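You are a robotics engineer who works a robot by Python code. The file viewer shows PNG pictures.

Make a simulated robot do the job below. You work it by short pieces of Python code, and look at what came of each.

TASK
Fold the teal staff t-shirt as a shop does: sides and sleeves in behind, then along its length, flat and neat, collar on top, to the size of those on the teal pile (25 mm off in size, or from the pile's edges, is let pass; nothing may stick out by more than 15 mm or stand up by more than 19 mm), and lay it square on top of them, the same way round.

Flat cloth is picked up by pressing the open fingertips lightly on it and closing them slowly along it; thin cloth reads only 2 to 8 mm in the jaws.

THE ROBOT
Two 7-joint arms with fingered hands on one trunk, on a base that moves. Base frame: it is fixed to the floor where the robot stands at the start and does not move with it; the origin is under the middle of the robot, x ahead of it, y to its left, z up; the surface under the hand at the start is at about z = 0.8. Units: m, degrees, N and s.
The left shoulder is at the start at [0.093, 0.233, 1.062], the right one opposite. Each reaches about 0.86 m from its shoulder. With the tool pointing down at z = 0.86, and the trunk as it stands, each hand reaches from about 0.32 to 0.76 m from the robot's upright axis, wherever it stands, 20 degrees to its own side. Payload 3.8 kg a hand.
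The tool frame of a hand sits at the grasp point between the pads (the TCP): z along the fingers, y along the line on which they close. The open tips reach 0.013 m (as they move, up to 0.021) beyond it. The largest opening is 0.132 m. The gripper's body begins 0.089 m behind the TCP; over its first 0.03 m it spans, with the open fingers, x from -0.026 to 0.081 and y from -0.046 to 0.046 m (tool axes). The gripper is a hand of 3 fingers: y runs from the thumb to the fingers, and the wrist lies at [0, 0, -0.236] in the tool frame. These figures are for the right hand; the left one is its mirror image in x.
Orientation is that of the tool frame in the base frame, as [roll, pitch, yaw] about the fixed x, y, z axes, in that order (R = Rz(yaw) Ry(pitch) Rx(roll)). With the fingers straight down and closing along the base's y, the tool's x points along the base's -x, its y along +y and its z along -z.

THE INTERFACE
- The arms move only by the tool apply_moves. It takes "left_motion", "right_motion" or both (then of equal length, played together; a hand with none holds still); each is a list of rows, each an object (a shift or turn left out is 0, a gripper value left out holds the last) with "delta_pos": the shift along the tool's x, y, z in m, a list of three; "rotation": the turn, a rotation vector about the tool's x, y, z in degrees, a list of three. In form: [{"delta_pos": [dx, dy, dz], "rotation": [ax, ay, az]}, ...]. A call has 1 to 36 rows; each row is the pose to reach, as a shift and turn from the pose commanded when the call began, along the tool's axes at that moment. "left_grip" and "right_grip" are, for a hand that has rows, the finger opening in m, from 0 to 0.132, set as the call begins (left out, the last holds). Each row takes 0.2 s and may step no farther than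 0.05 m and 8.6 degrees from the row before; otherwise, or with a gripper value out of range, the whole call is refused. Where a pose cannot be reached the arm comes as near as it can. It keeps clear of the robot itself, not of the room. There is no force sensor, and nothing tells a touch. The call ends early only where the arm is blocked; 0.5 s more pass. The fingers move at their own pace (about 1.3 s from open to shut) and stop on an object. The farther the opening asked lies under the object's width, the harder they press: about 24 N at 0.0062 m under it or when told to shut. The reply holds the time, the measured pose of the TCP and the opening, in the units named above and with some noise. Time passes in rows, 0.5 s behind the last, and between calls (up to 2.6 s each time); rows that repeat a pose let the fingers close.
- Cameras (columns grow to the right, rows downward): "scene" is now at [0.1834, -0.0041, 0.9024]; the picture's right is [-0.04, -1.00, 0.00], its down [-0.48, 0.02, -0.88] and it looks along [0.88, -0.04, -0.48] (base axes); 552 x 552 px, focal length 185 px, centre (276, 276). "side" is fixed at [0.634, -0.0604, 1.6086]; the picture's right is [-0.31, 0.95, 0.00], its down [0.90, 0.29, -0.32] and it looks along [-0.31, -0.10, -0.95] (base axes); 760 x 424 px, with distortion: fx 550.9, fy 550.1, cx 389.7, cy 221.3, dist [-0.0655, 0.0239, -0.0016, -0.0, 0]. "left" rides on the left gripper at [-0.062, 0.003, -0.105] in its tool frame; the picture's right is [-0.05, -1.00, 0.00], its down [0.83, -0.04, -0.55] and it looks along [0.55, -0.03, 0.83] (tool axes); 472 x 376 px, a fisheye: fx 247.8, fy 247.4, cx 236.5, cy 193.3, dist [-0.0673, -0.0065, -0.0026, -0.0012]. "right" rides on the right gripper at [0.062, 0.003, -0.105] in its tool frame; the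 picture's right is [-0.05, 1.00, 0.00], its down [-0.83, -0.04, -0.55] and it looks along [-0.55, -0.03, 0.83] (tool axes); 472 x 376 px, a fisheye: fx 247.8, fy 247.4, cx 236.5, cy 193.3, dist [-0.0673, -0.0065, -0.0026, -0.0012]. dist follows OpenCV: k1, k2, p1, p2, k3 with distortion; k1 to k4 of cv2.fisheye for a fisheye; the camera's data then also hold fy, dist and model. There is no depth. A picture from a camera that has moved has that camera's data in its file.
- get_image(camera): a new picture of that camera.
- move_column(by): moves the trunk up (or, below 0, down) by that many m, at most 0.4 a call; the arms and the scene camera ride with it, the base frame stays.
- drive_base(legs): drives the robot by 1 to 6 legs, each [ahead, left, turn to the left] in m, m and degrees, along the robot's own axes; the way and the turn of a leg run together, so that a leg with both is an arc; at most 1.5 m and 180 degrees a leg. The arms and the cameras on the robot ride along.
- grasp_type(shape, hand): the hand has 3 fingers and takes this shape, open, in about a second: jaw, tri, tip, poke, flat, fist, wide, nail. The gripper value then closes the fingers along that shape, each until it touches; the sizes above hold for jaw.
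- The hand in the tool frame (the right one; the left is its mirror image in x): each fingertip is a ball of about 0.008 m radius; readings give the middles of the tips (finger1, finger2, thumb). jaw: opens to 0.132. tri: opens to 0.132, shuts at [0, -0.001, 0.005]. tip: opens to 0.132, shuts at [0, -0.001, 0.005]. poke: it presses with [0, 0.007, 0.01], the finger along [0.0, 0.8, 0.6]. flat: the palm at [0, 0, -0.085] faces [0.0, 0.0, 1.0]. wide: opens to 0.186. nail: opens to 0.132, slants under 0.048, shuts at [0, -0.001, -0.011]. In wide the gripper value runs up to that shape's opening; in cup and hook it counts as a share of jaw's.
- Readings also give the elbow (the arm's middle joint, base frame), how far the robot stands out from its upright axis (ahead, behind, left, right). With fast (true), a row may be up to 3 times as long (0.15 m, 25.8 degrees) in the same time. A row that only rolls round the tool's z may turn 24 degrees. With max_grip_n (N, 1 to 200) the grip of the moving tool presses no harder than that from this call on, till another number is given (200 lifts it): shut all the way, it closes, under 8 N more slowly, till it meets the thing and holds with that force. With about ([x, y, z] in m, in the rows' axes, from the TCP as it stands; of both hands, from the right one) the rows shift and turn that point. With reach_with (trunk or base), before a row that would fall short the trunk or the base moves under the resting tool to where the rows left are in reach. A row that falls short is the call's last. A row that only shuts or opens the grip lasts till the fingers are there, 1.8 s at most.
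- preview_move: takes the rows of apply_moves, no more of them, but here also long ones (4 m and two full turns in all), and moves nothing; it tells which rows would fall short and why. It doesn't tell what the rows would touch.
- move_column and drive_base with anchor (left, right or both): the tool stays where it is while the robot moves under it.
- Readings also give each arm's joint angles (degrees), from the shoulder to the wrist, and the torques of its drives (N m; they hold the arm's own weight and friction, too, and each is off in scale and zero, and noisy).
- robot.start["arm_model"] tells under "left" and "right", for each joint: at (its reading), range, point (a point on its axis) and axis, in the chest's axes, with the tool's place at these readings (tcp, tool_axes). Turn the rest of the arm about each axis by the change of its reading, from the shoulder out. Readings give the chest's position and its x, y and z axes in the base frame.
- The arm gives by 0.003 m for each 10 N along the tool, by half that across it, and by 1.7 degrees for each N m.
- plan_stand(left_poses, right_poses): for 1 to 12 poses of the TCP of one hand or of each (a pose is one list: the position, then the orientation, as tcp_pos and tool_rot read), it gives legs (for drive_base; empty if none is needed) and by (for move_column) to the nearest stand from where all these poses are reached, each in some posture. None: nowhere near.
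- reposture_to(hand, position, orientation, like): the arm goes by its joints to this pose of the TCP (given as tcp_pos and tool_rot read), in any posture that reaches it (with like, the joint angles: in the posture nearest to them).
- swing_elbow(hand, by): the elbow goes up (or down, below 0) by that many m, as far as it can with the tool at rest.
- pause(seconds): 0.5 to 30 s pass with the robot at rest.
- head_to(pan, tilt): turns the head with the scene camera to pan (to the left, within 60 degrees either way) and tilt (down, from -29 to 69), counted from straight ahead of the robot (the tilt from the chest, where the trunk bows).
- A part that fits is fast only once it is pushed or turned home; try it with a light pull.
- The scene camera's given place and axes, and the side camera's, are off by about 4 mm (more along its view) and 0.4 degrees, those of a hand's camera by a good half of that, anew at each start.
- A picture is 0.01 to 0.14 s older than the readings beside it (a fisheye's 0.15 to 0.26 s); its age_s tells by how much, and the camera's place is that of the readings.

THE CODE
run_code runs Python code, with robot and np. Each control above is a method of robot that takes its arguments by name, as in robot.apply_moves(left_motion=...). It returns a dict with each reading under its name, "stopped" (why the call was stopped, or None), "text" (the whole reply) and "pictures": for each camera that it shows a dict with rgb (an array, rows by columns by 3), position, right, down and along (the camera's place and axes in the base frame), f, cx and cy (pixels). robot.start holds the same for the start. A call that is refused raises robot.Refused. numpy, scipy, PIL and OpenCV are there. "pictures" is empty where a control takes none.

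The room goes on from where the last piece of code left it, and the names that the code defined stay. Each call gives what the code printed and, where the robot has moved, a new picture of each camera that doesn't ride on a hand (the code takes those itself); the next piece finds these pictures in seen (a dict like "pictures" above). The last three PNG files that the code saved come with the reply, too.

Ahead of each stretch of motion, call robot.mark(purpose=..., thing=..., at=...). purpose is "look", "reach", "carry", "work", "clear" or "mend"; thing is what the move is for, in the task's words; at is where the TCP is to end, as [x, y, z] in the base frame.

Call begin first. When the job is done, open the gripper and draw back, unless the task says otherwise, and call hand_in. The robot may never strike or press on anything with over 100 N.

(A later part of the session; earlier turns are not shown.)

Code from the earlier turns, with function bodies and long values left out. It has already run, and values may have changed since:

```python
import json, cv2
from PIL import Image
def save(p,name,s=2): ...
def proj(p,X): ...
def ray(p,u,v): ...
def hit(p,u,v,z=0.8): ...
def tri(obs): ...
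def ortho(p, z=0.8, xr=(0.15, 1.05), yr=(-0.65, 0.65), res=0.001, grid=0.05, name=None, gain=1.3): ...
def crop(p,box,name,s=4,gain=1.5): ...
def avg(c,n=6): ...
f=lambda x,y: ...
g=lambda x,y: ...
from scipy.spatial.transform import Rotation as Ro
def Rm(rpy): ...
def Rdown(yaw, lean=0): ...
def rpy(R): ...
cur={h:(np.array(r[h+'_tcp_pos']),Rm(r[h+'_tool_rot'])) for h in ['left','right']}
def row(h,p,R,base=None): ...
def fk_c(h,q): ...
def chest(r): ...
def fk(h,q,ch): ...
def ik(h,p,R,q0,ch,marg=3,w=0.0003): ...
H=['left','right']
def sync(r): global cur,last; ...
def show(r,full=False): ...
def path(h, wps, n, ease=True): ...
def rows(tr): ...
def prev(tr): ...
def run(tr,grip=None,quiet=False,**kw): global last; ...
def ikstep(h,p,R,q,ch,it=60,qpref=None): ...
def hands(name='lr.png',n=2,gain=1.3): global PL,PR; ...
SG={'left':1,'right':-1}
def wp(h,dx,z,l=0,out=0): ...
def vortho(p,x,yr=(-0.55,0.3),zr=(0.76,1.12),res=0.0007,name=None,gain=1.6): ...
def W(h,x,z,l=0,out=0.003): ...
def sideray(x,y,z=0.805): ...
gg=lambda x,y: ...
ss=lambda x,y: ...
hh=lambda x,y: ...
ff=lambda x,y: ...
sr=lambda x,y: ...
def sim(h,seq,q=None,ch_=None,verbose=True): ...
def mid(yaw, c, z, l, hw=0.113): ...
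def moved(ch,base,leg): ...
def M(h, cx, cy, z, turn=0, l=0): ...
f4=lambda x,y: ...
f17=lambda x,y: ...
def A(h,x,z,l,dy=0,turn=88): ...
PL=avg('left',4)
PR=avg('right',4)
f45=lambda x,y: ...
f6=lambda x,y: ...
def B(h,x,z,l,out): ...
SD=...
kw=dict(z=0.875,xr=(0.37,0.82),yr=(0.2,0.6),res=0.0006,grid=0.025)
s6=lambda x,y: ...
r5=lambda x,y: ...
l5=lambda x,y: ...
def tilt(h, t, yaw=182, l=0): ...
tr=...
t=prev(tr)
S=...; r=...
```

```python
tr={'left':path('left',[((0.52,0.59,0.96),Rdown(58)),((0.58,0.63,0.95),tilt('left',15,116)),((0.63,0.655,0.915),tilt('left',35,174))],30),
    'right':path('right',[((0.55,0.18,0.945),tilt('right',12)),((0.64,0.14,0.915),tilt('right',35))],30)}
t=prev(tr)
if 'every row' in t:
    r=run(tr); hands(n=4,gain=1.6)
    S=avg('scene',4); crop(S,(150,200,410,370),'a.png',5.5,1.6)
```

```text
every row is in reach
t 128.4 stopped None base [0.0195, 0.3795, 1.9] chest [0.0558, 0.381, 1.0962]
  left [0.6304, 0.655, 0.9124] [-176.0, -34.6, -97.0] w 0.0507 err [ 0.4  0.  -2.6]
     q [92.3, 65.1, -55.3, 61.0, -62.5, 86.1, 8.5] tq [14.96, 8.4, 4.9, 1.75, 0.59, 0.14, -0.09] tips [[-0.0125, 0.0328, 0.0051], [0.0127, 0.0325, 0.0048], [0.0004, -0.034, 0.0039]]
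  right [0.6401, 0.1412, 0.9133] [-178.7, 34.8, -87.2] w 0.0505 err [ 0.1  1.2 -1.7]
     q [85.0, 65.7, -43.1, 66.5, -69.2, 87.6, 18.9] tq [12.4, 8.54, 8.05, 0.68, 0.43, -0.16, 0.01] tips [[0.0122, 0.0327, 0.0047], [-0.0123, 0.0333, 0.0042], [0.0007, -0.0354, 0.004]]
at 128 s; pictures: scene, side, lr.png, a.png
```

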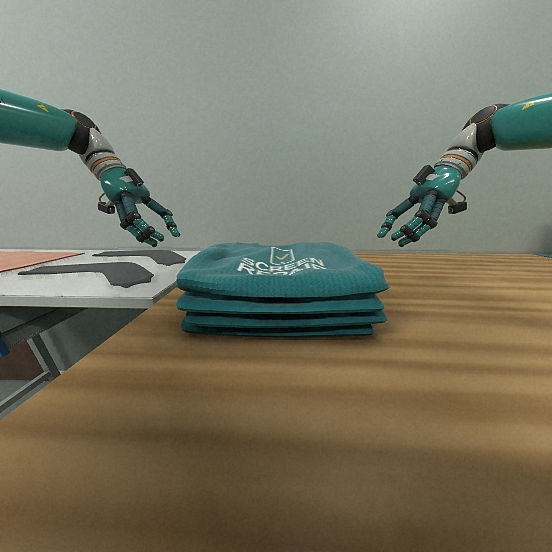

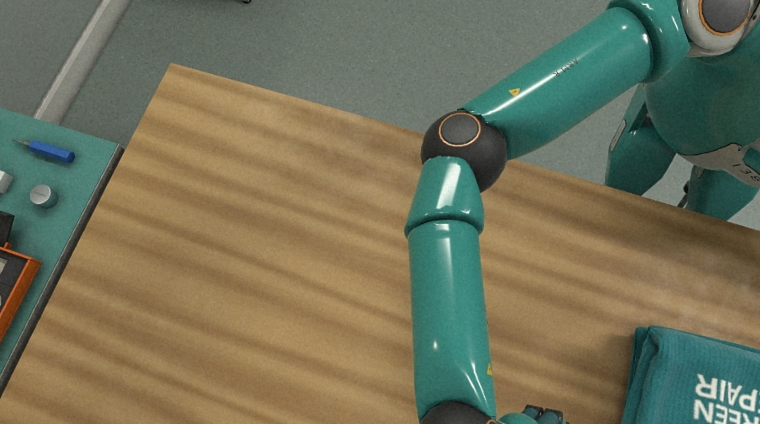

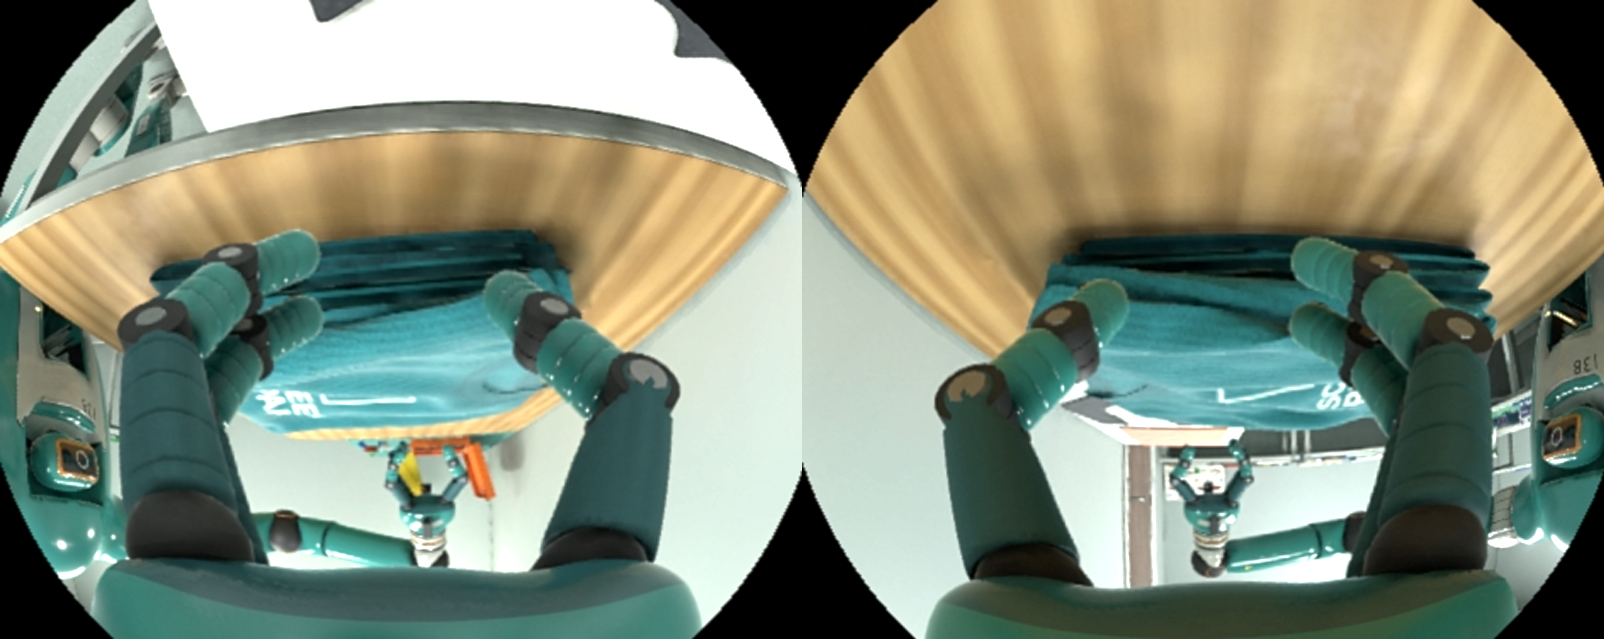

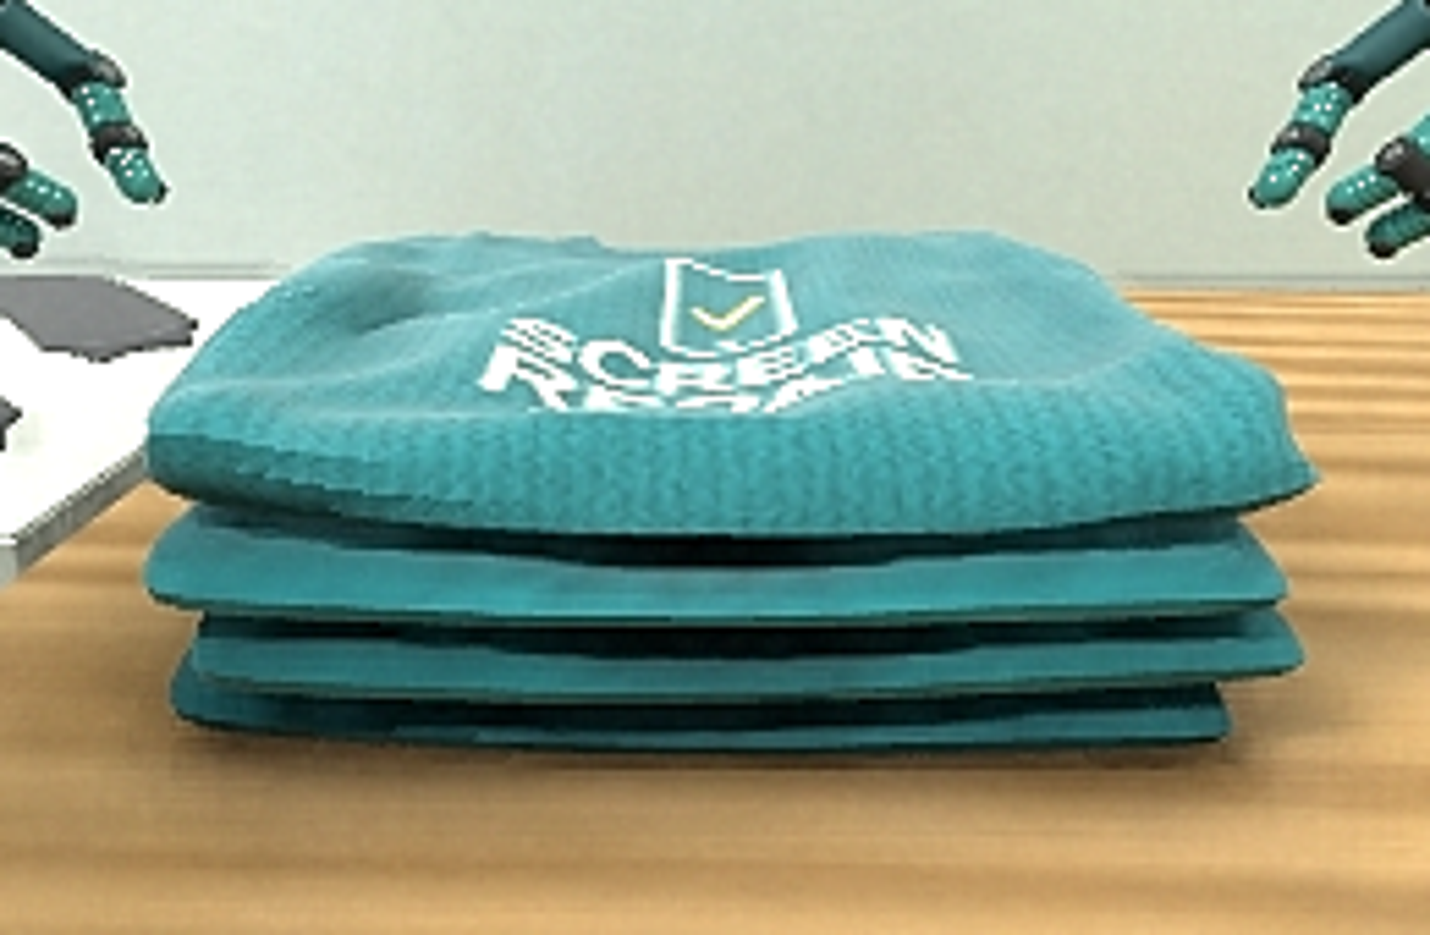

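```python
r=run({h:[cur[h]] for h in H},grip=0.13,quiet=True)
PL=avg('left',6);PR=avg('right',6)
def sortho(p,y,xr=(0.39,0.80),zr=(0.79,0.925),res=0.00028,gain=2.0):
    zs=np.arange(zr[1],zr[0],-res); xs=np.arange(xr[0],xr[1],res)
    Z,Xx=np.meshgrid(zs,xs,indexing='ij'); X=np.stack([Xx,np.full(Z.shape,y),Z],-1)
    u,v=proj(p,X); im=np.clip(cv2.remap(p['rgb'],u.astype(np.float32),v.astype(np.float32),cv2.INTER_CUBIC)*gain,0,255).astype(np.uint8)
    ov=im.copy()
    for z in np.arange(0.8,zr[1],0.025):
        k=int(round((zr[1]-z)/res)); cv2.line(ov,(0,k),(im.shape[1],k),(255,255,255),1); cv2.putText(im,'%.3f'%z,(2,k-2),0,0.5,(255,0,0),1)
    for x in np.arange(0.4,xr[1],0.05):
        k=int(round((x-xr[0])/res)); cv2.line(ov,(k,0),(k,im.shape[0]),(255,255,255),1); cv2.putText(im,'%.2f'%x,(k-15,12),0,0.5,(255,0,0),1)
    return cv2.addWeighted(im,0.8,ov,0.2,0)
Image.fromarray(np.vstack([sortho(PL,0.54),sortho(PR,0.245)])).save('a.png')
F2=dict(L=PL,R=PR,S=S)
```

```text
at 130 s; pictures: scene, side, a.png
```

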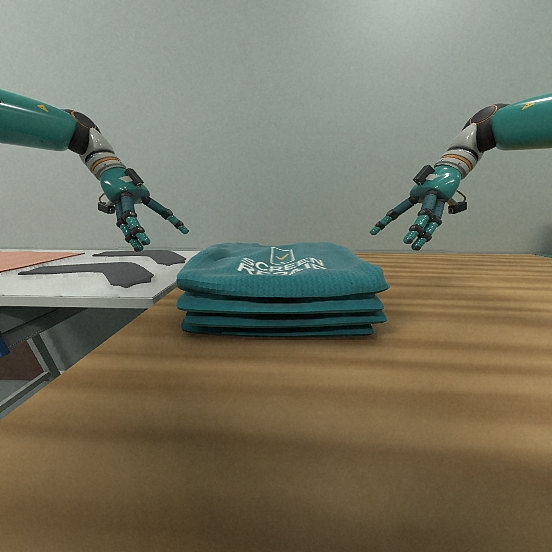

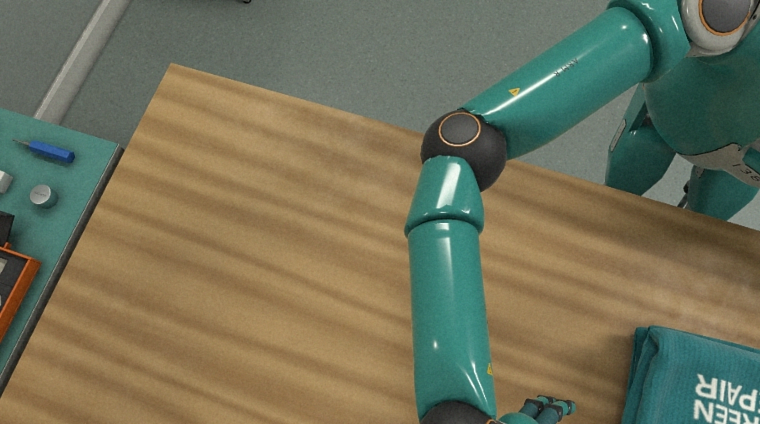

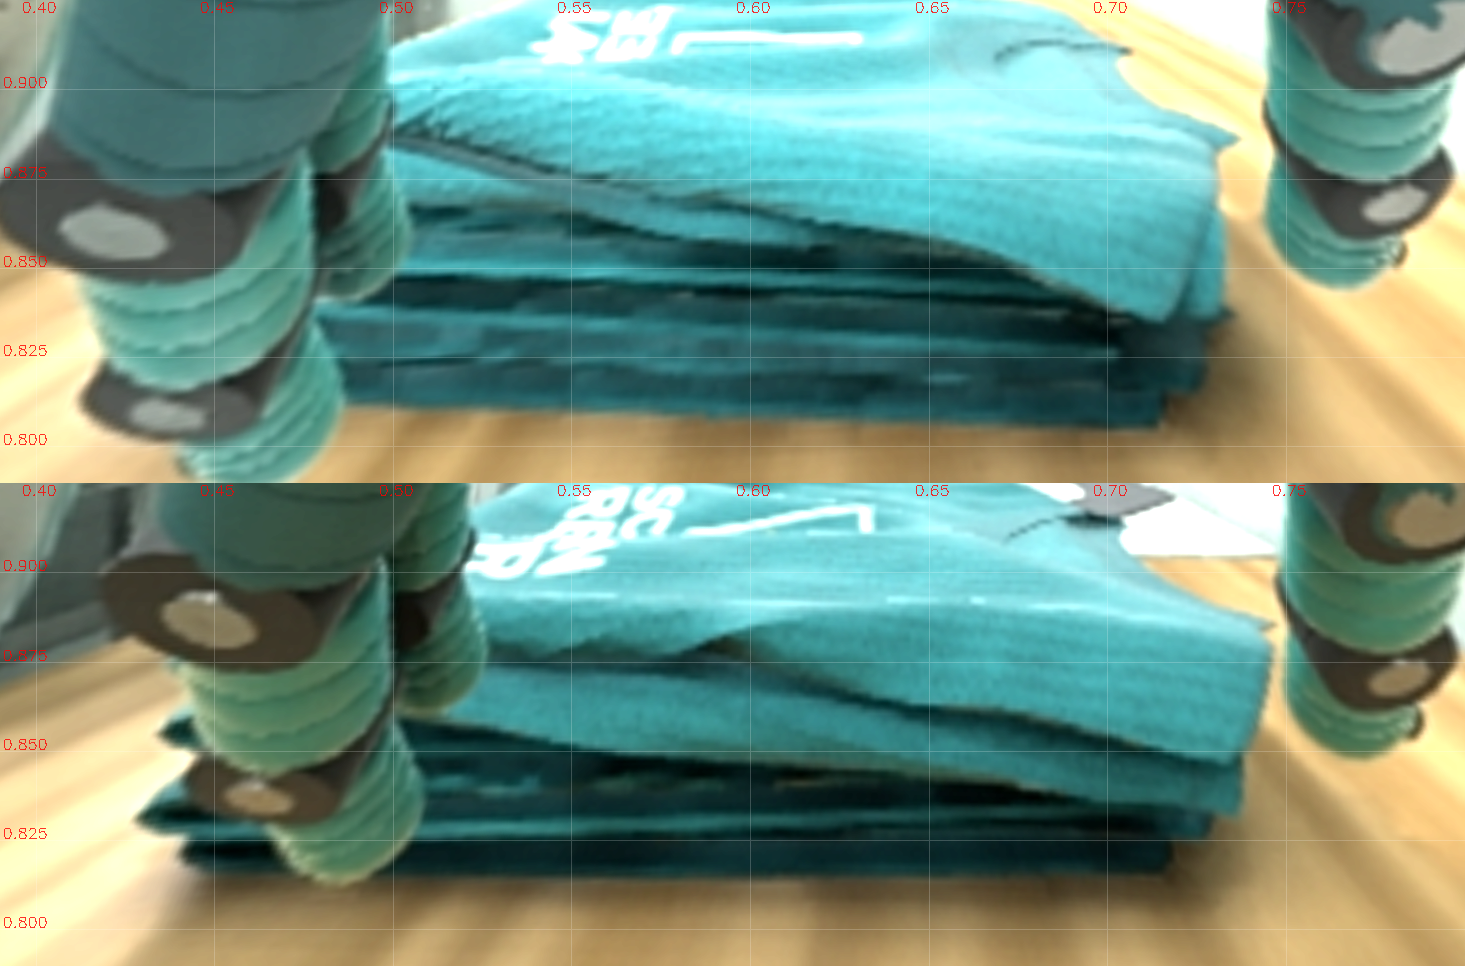

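```python
robot.mark(purpose="work",thing="press the fold of the t-shirt flat",at=[0.432,0.375,0.866])
tr={'right':path('right',[((0.56,0.22,0.96),tilt('right',15)),((0.45,0.35,0.945),Rdown(182)),((0.432,0.375,0.915),Rdown(182))],14)}
t=prev(tr)
if 'every row' in t:
    r=run(tr,grip=0.0,quiet=True)
    Sa=avg('scene',3)
    r=run({'right':path('right',[((0.432,0.375,0.868),Rdown(182))],7)})
    Sb=avg('scene',3); PR=avg('right',2)
    crop(Sa,(160,220,400,350),'a.png',5,1.6); crop(Sb,(160,220,400,350),'b.png',5,1.6); save(PR,'r.png')
```

```text
every row is in reach
t 134.7 stopped None base [0.0195, 0.3795, 1.9] chest [0.0543, 0.3808, 1.0977]
  left [0.6288, 0.6547, 0.9122] [-176.1, -34.7, -97.0] w 0.13 err [-1.2 -0.3 -2.8]
     q [92.0, 64.8, -55.4, 60.7, -62.4, 86.2, 8.2] tq [16.04, 8.08, 5.06, 1.44, 0.5, 0.06, -0.05] tips [[-0.012, 0.0737, 0.0055], [0.0115, 0.073, 0.0051], [-0.0003, -0.0738, 0.0038]]
  right [0.4295, 0.3754, 0.874] [180.0, 0.0, -87.4] w 0.0024 err [-2.5  0.4  6. ]
     q [105.3, 42.6, -69.1, 112.6, -90.7, 93.1, 92.2] tq [6.71, 2.9, 0.22, -1.11, -1.05, -0.31, 0.05] tips [[0.0116, 0.0037, 0.0035], [-0.0126, 0.0065, 0.0051], [-0.0001, -0.013, 0.0045]]
at 135 s; pictures: scene, side, a.png, b.png, r.png
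```

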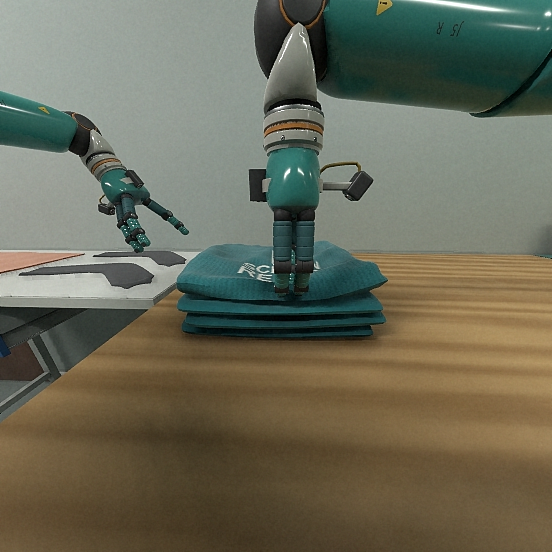

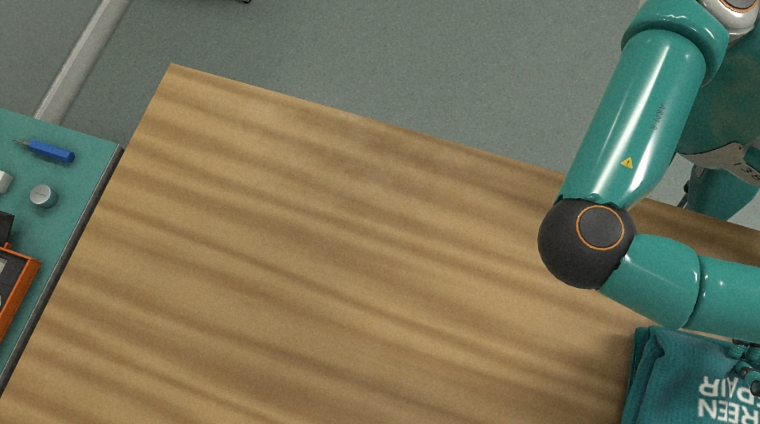

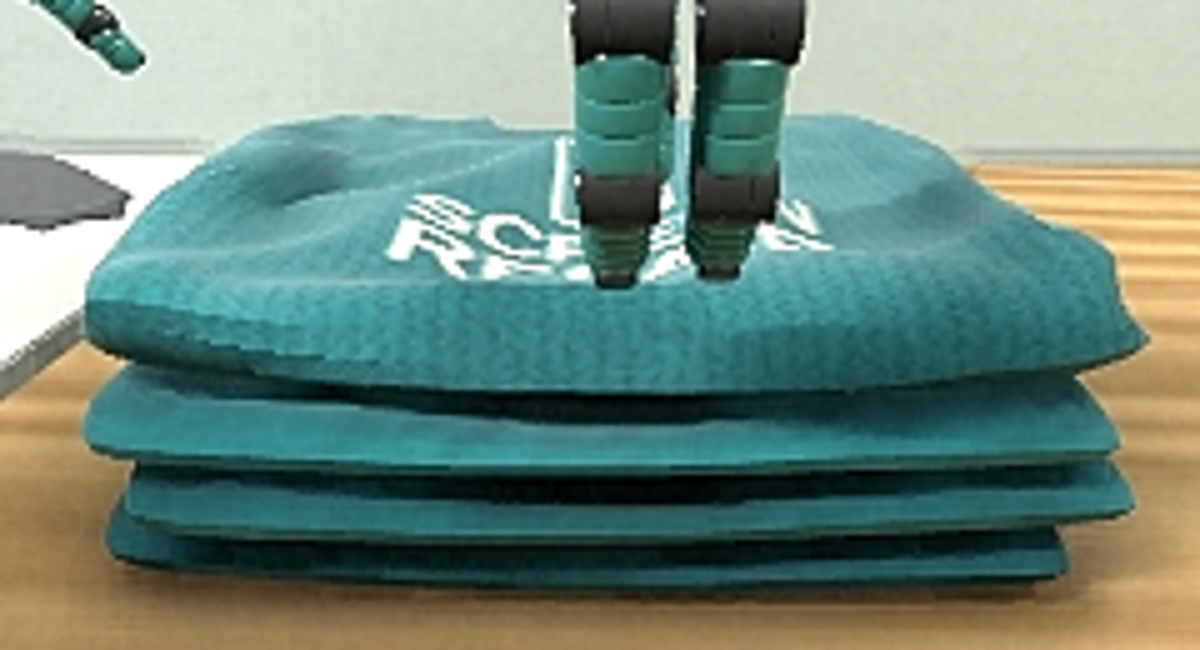

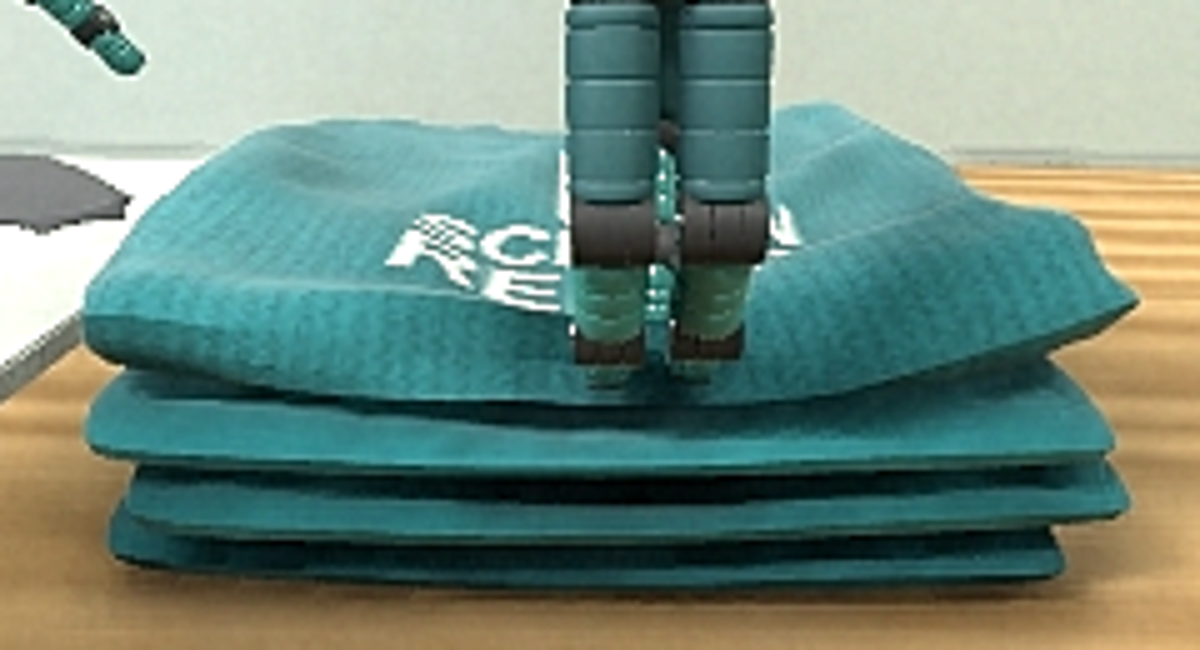

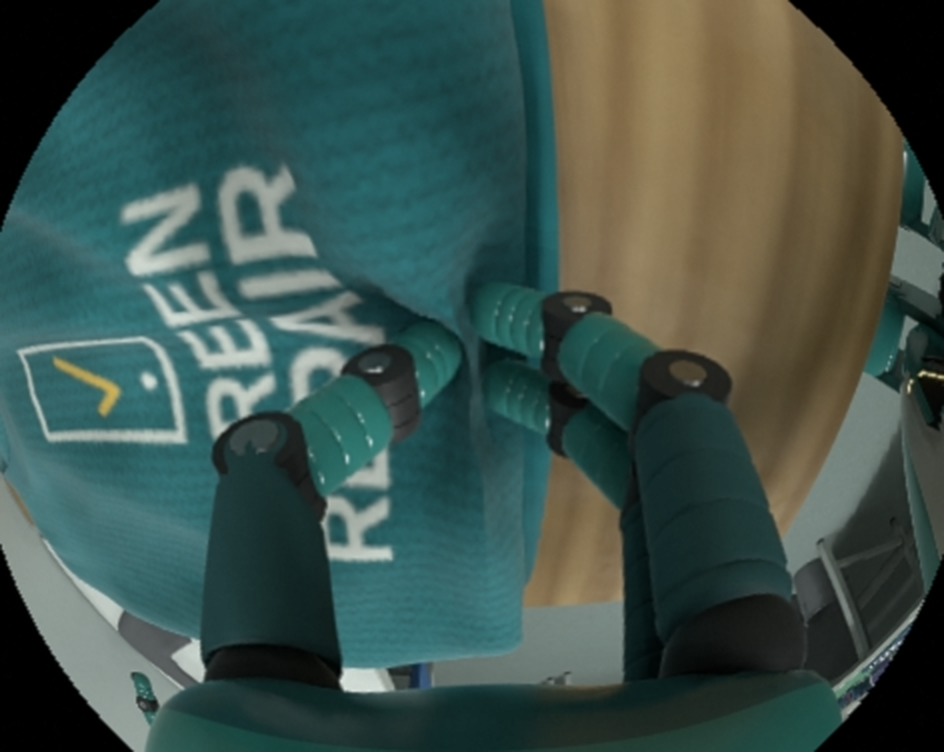

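```python
robot.mark(purpose="clear",thing="fold of the t-shirt",at=[0.44,0.33,0.96])
r=run({'right':path('right',[((0.432,0.375,0.91),Rdown(182)),((0.44,0.33,0.96),Rdown(182))],7)},grip=0.02)
Sc=avg('scene',4); PR=avg('right',3)
crop(Sc,(160,220,400,350),'b.png',5,1.6); save(PR,'r.png'); crop(avg('side',3),(600,280,760,424),'c.png',6,1.8)
```

```text
t 136.6 stopped None base [0.0195, 0.3795, 1.9] chest [0.0553, 0.3806, 1.0976]
  left [0.6299, 0.6547, 0.9125] [-176.1, -34.7, -97.0] w 0.13 err [-0.1 -0.3 -2.5]
     q [92.1, 64.9, -55.4, 60.8, -62.4, 86.2, 8.3] tq [15.37, 8.06, 4.75, 1.54, 0.43, 0.0, -0.04] tips [[-0.012, 0.0737, 0.0055], [0.0115, 0.073, 0.0051], [-0.0003, -0.0738, 0.0038]]
  right [0.4396, 0.3302, 0.9583] [-180.0, -0.2, -87.5] w 0.0227 err [-0.4  0.2 -1.7]
     q [110.5, 51.6, -61.6, 114.1, -80.1, 99.8, 88.0] tq [12.26, 3.3, 7.77, -0.94, 0.09, 0.24, -0.06] tips [[0.0128, 0.0175, 0.0049], [-0.012, 0.0175, 0.0044], [0.0007, -0.0198, 0.004]]
at 137 s; pictures: scene, side, b.png, r.png, c.png
```

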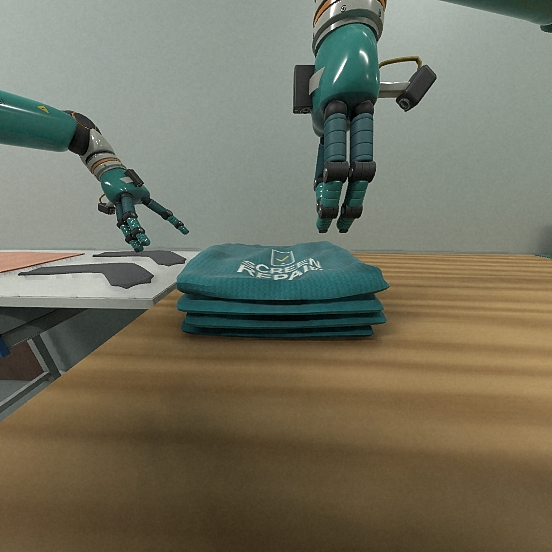

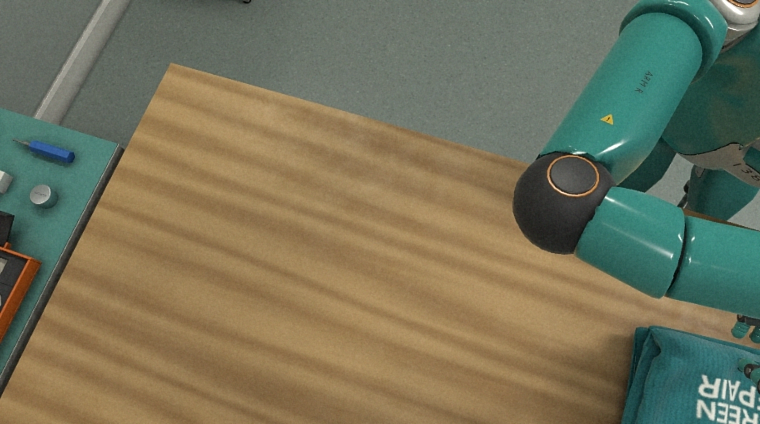

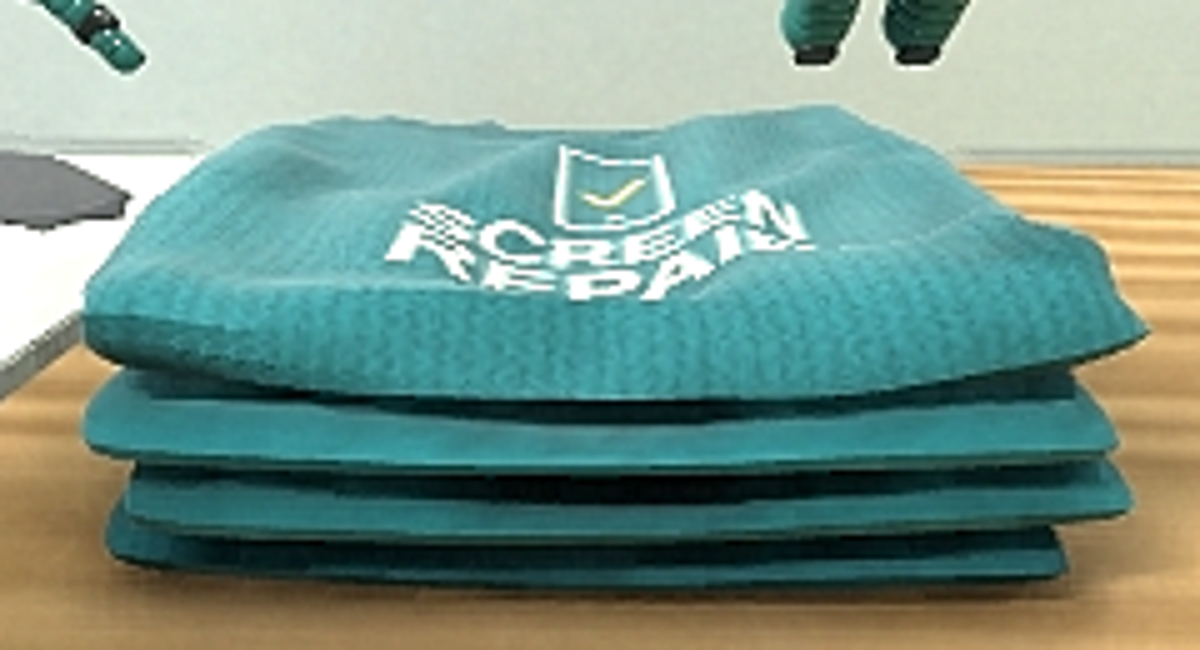

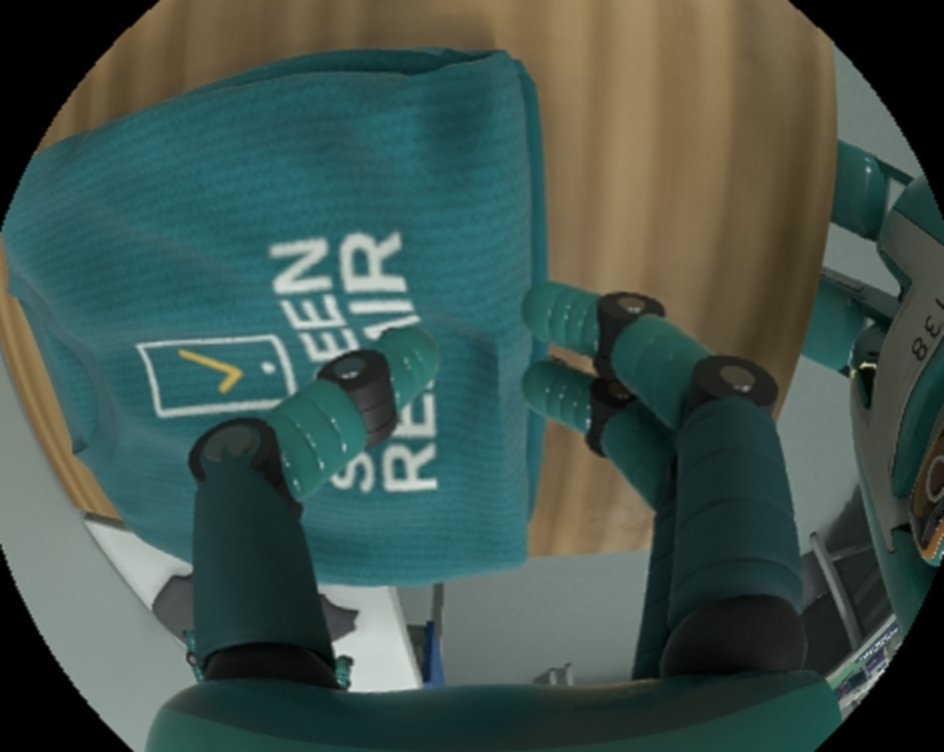

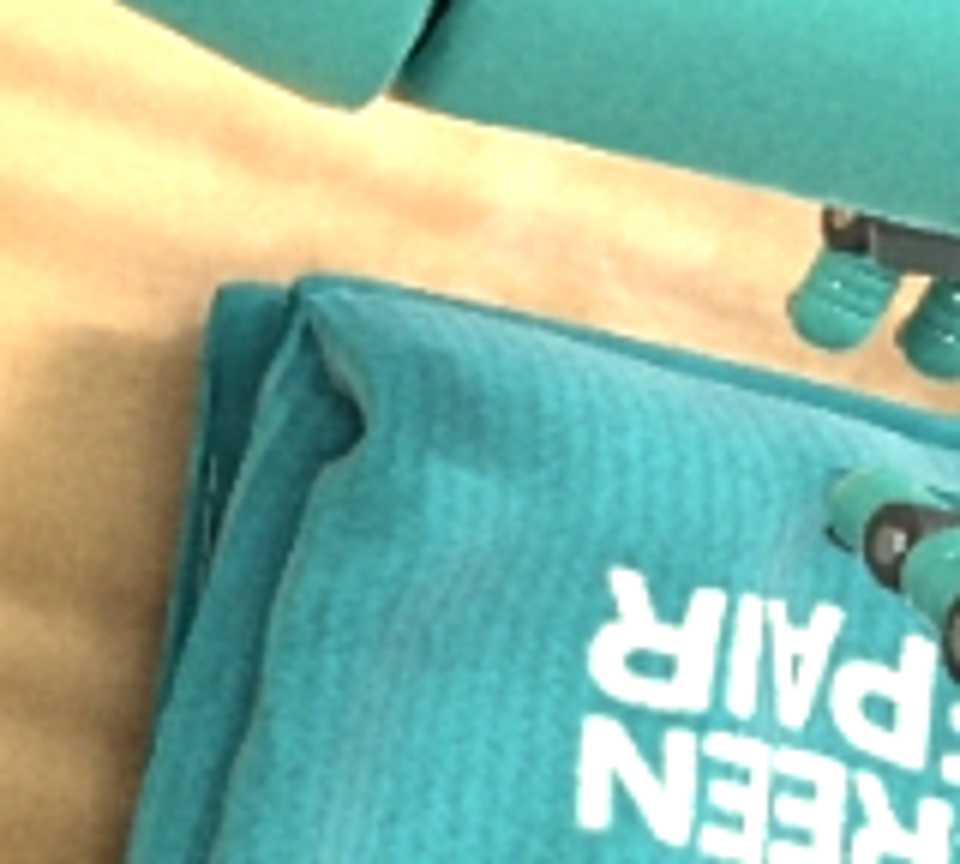

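```python
def T(h,cx,cy,z,phi,l=0,hw=0.108):
    # phi: direction from the right hand to the left; l>0: fingers point toward phi-90
    a=np.radians(phi); d=np.array([np.cos(a),np.sin(a),0])
    return np.array([cx,cy,z])+d*hw*SG[h], (Rdown(phi+90,-l) if h=='left' else Rdown(phi-90,l))
def chest_at(x,y,hd,up=True):
    Rz=Ro.from_euler('z',hd,degrees=True).as_matrix()
    b=7.3 if up is True else (24.4 if up=='mid' else 29); o=np.array([-0.016,0,1.183]) if up is True else (np.array([0.036,0,1.097]) if up=='mid' else np.array([0.045,0,1.05]))
    return np.array([x,y,0])+Rz@o, Rz@Ro.from_euler('y',b,degrees=True).as_matrix()
Q0={'left':[110,50,-70,90,-90,90,40],'right':[110,50,-70,100,-90,90,-60]}
def trial(base,seq,up=True):
    c=chest_at(*base,up); print('base',base,up)
    for h in H:
        sim(h,[(str(s),*T(h,*s)) for s in seq],q=Q0[h],ch_=c)
trial((0.05,0.0,-12),[(0.58,0.0,1.24,78,30),(0.5,0.08,1.22,35,12),(0.48,0.12,1.17,0,0),(0.48,0.0,1.03,0,0),(0.48,-0.17,0.87,0,12)])
```

```text
base (0.05, 0.0, -12) True
   left (0.58, 0.0, 1.24, 78, 30) [111.  71. -65. 100. -88.  92.  55.] 0.0 0.0 [0.374 0.384 1.335]
   left (0.5, 0.08, 1.22, 35, 12) [107.  70. -63.  83. -72. 103.  -1.] 0.0 0.0 [0.382 0.383 1.319]
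   left (0.48, 0.12, 1.17, 0, 0) [105.  61. -66.  79. -76. 109. -33.] 0.0 0.0 [0.411 0.338 1.304]
   left (0.48, 0.0, 1.03, 0, 0) [ 97.  44. -71.  78. -84.  94. -23.] 0.0 0.0 [0.444 0.261 1.241]
   left (0.48, -0.17, 0.87, 0, 12) [ 88.  16. -74.  50. -91.  72. -28.] 0.0 0.0 [0.429 0.129 1.141]
   right (0.58, 0.0, 1.24, 78, 30) [ 122.   38.  -70.   83.  -92.   95. -108.] 0.0 0.0 [ 0.293 -0.328  1.364]
   right (0.5, 0.08, 1.22, 35, 12) [130.  21. -68.  77. -69. 108. -49.] 0.0 0.0 [ 0.298 -0.22   1.383]
   right (0.48, 0.12, 1.17, 0, 0) [130.  11. -69.  73. -62.  96.  -9.] 0.0 0.0 [ 0.302 -0.168  1.363]
   right (0.48, 0.0, 1.03, 0, 0) [113.  29. -79. 106. -74.  82.  -3.] 0.0 0.0 [ 0.33  -0.294  1.3  ]
   right (0.48, -0.17, 0.87, 0, 12) [ 98.  41. -99. 117. -96.  77.  -6.] 0.0 0.0 [ 0.313 -0.385  1.228]
at 137 s; pictures: none, as the robot has not moved
```

```python
robot.mark(purpose="mend",thing="take the t-shirt by its fold back to the table, to narrow its sides",at=[0.448,0.282,0.88])
r=robot.move_column(by=0.085); sync(r); ch=chest(r)
G={'left':np.array([0.438,0.492]),'right':np.array([0.450,0.280])}
tr={'left':path('left',[((0.50,0.55,0.99),tilt('left',12,180)),((*G['left'],0.945),Rdown(182))],28),
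    'right':path('right',[((0.445,0.31,1.01),Rdown(242)),((0.448,0.295,0.98),Rdown(300)),((*G['right'],0.945),Rdown(357))],28)}
t=prev(tr)
if 'every row' in t:
    r=run(tr,grip=0.062); hands(n=3)
    kw=dict(z=0.878,xr=(0.37,0.62),yr=(0.2,0.6),res=0.0006,grid=0.025)
    Image.fromarray(np.hstack([ortho(PL,**kw),ortho(PR,**kw)])).save('o.png')
```

```text
every row is in reach
t 145.1 stopped None base [0.0195, 0.3795, 1.9] chest [0.0025, 0.3789, 1.1836]
  left [0.4393, 0.4919, 0.9475] [-179.8, -0.1, -87.9] w 0.0618 err [ 1.3 -0.1  2.5]
     q [86.5, 48.5, -72.4, 105.8, -90.7, 87.5, 75.1] tq [14.51, 5.33, 5.43, 0.82, -0.01, 0.13, -0.1] tips [[-0.0118, 0.0383, 0.0047], [0.0122, 0.0392, 0.0052], [0.0001, -0.0404, 0.0037]]
  right [0.45, 0.2799, 0.946] [179.9, 0.0, 86.5] w 0.0615 err [ 0.  -0.1  1. ]
     q [81.3, 49.6, -66.5, 106.3, -93.4, 91.6, -101.7] tq [12.63, 4.26, 8.6, 0.09, -0.03, 0.04, 0.01] tips [[0.0124, 0.0394, 0.0058], [-0.0118, 0.0395, 0.0048], [-0.0002, -0.0409, 0.0043]]
at 145 s; pictures: scene, side, lr.png, o.png
```

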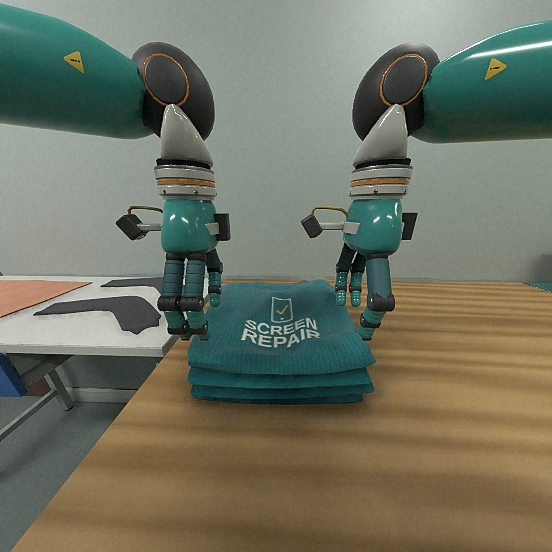

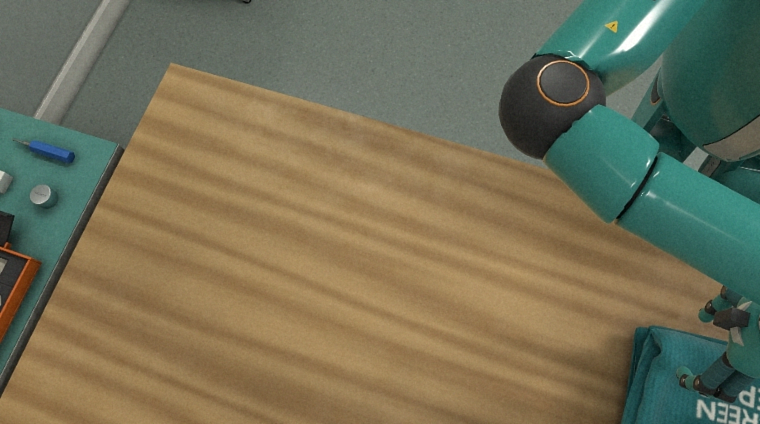

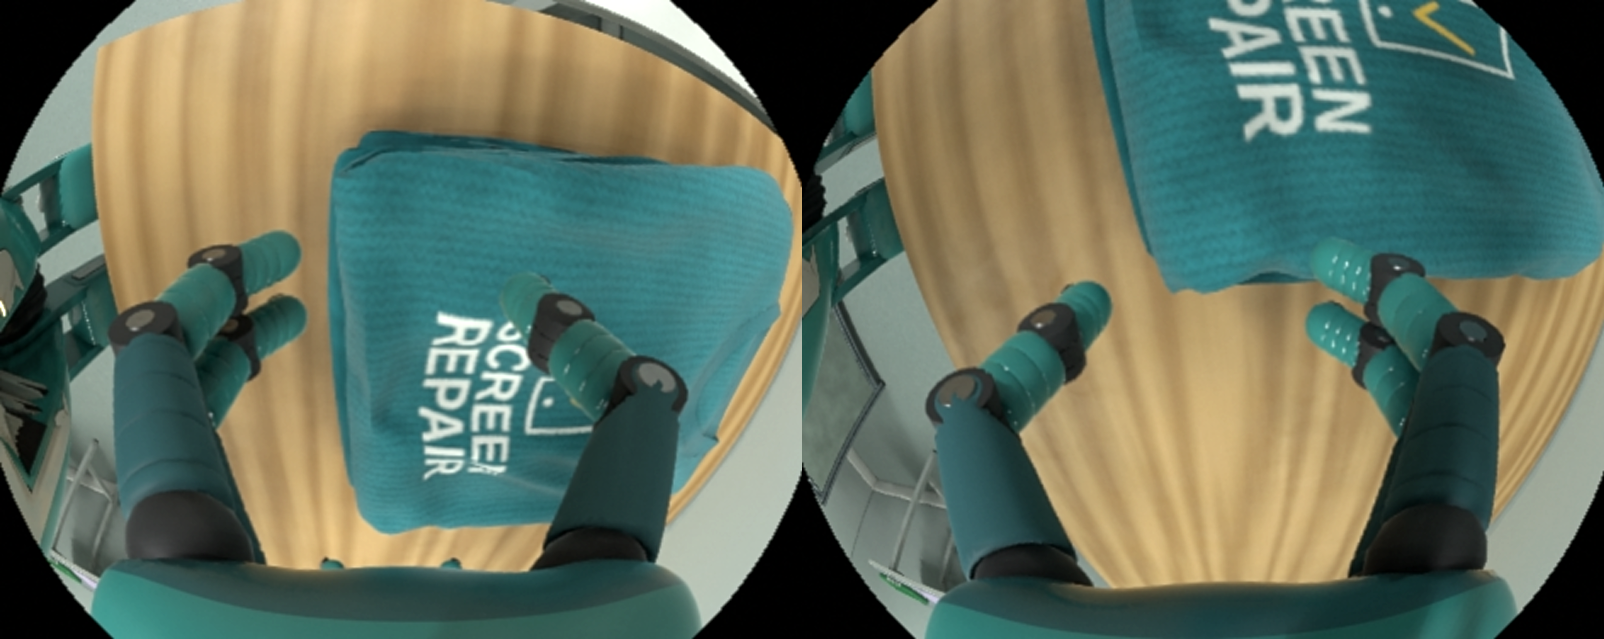

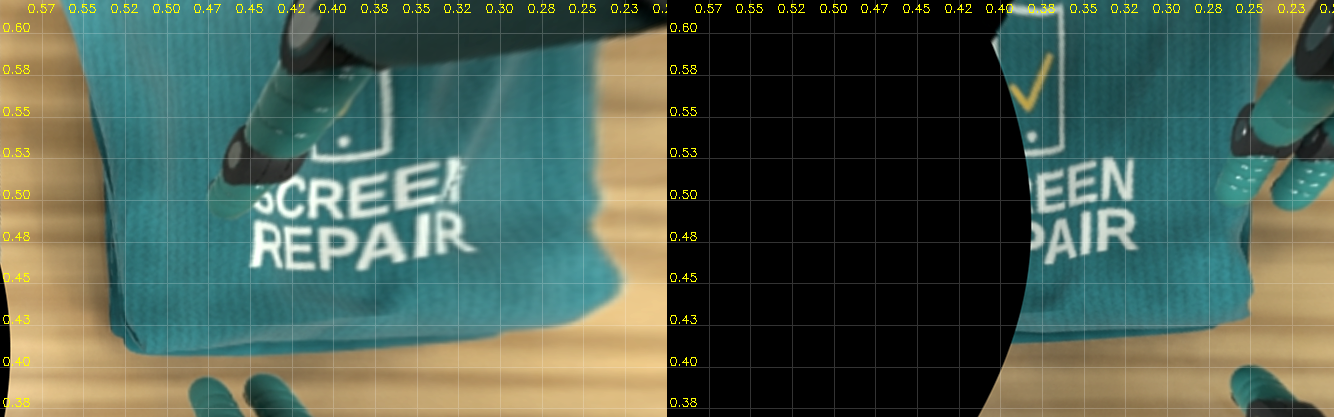

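```python
ps=avg('side',4); pc=avg('scene',4)
save(ps['rgb'],'side.png') if False else None
from PIL import Image
Image.fromarray(np.clip(ps['rgb'],0,255).astype(np.uint8)).resize((1520,848),Image.LANCZOS).save('side.png')
Image.fromarray(np.clip(pc['rgb'],0,255).astype(np.uint8)).resize((1104,1104),Image.LANCZOS).save('scene.png')
hands()
```

```text
at 145 s; pictures: side.png, scene.png, lr.png
```

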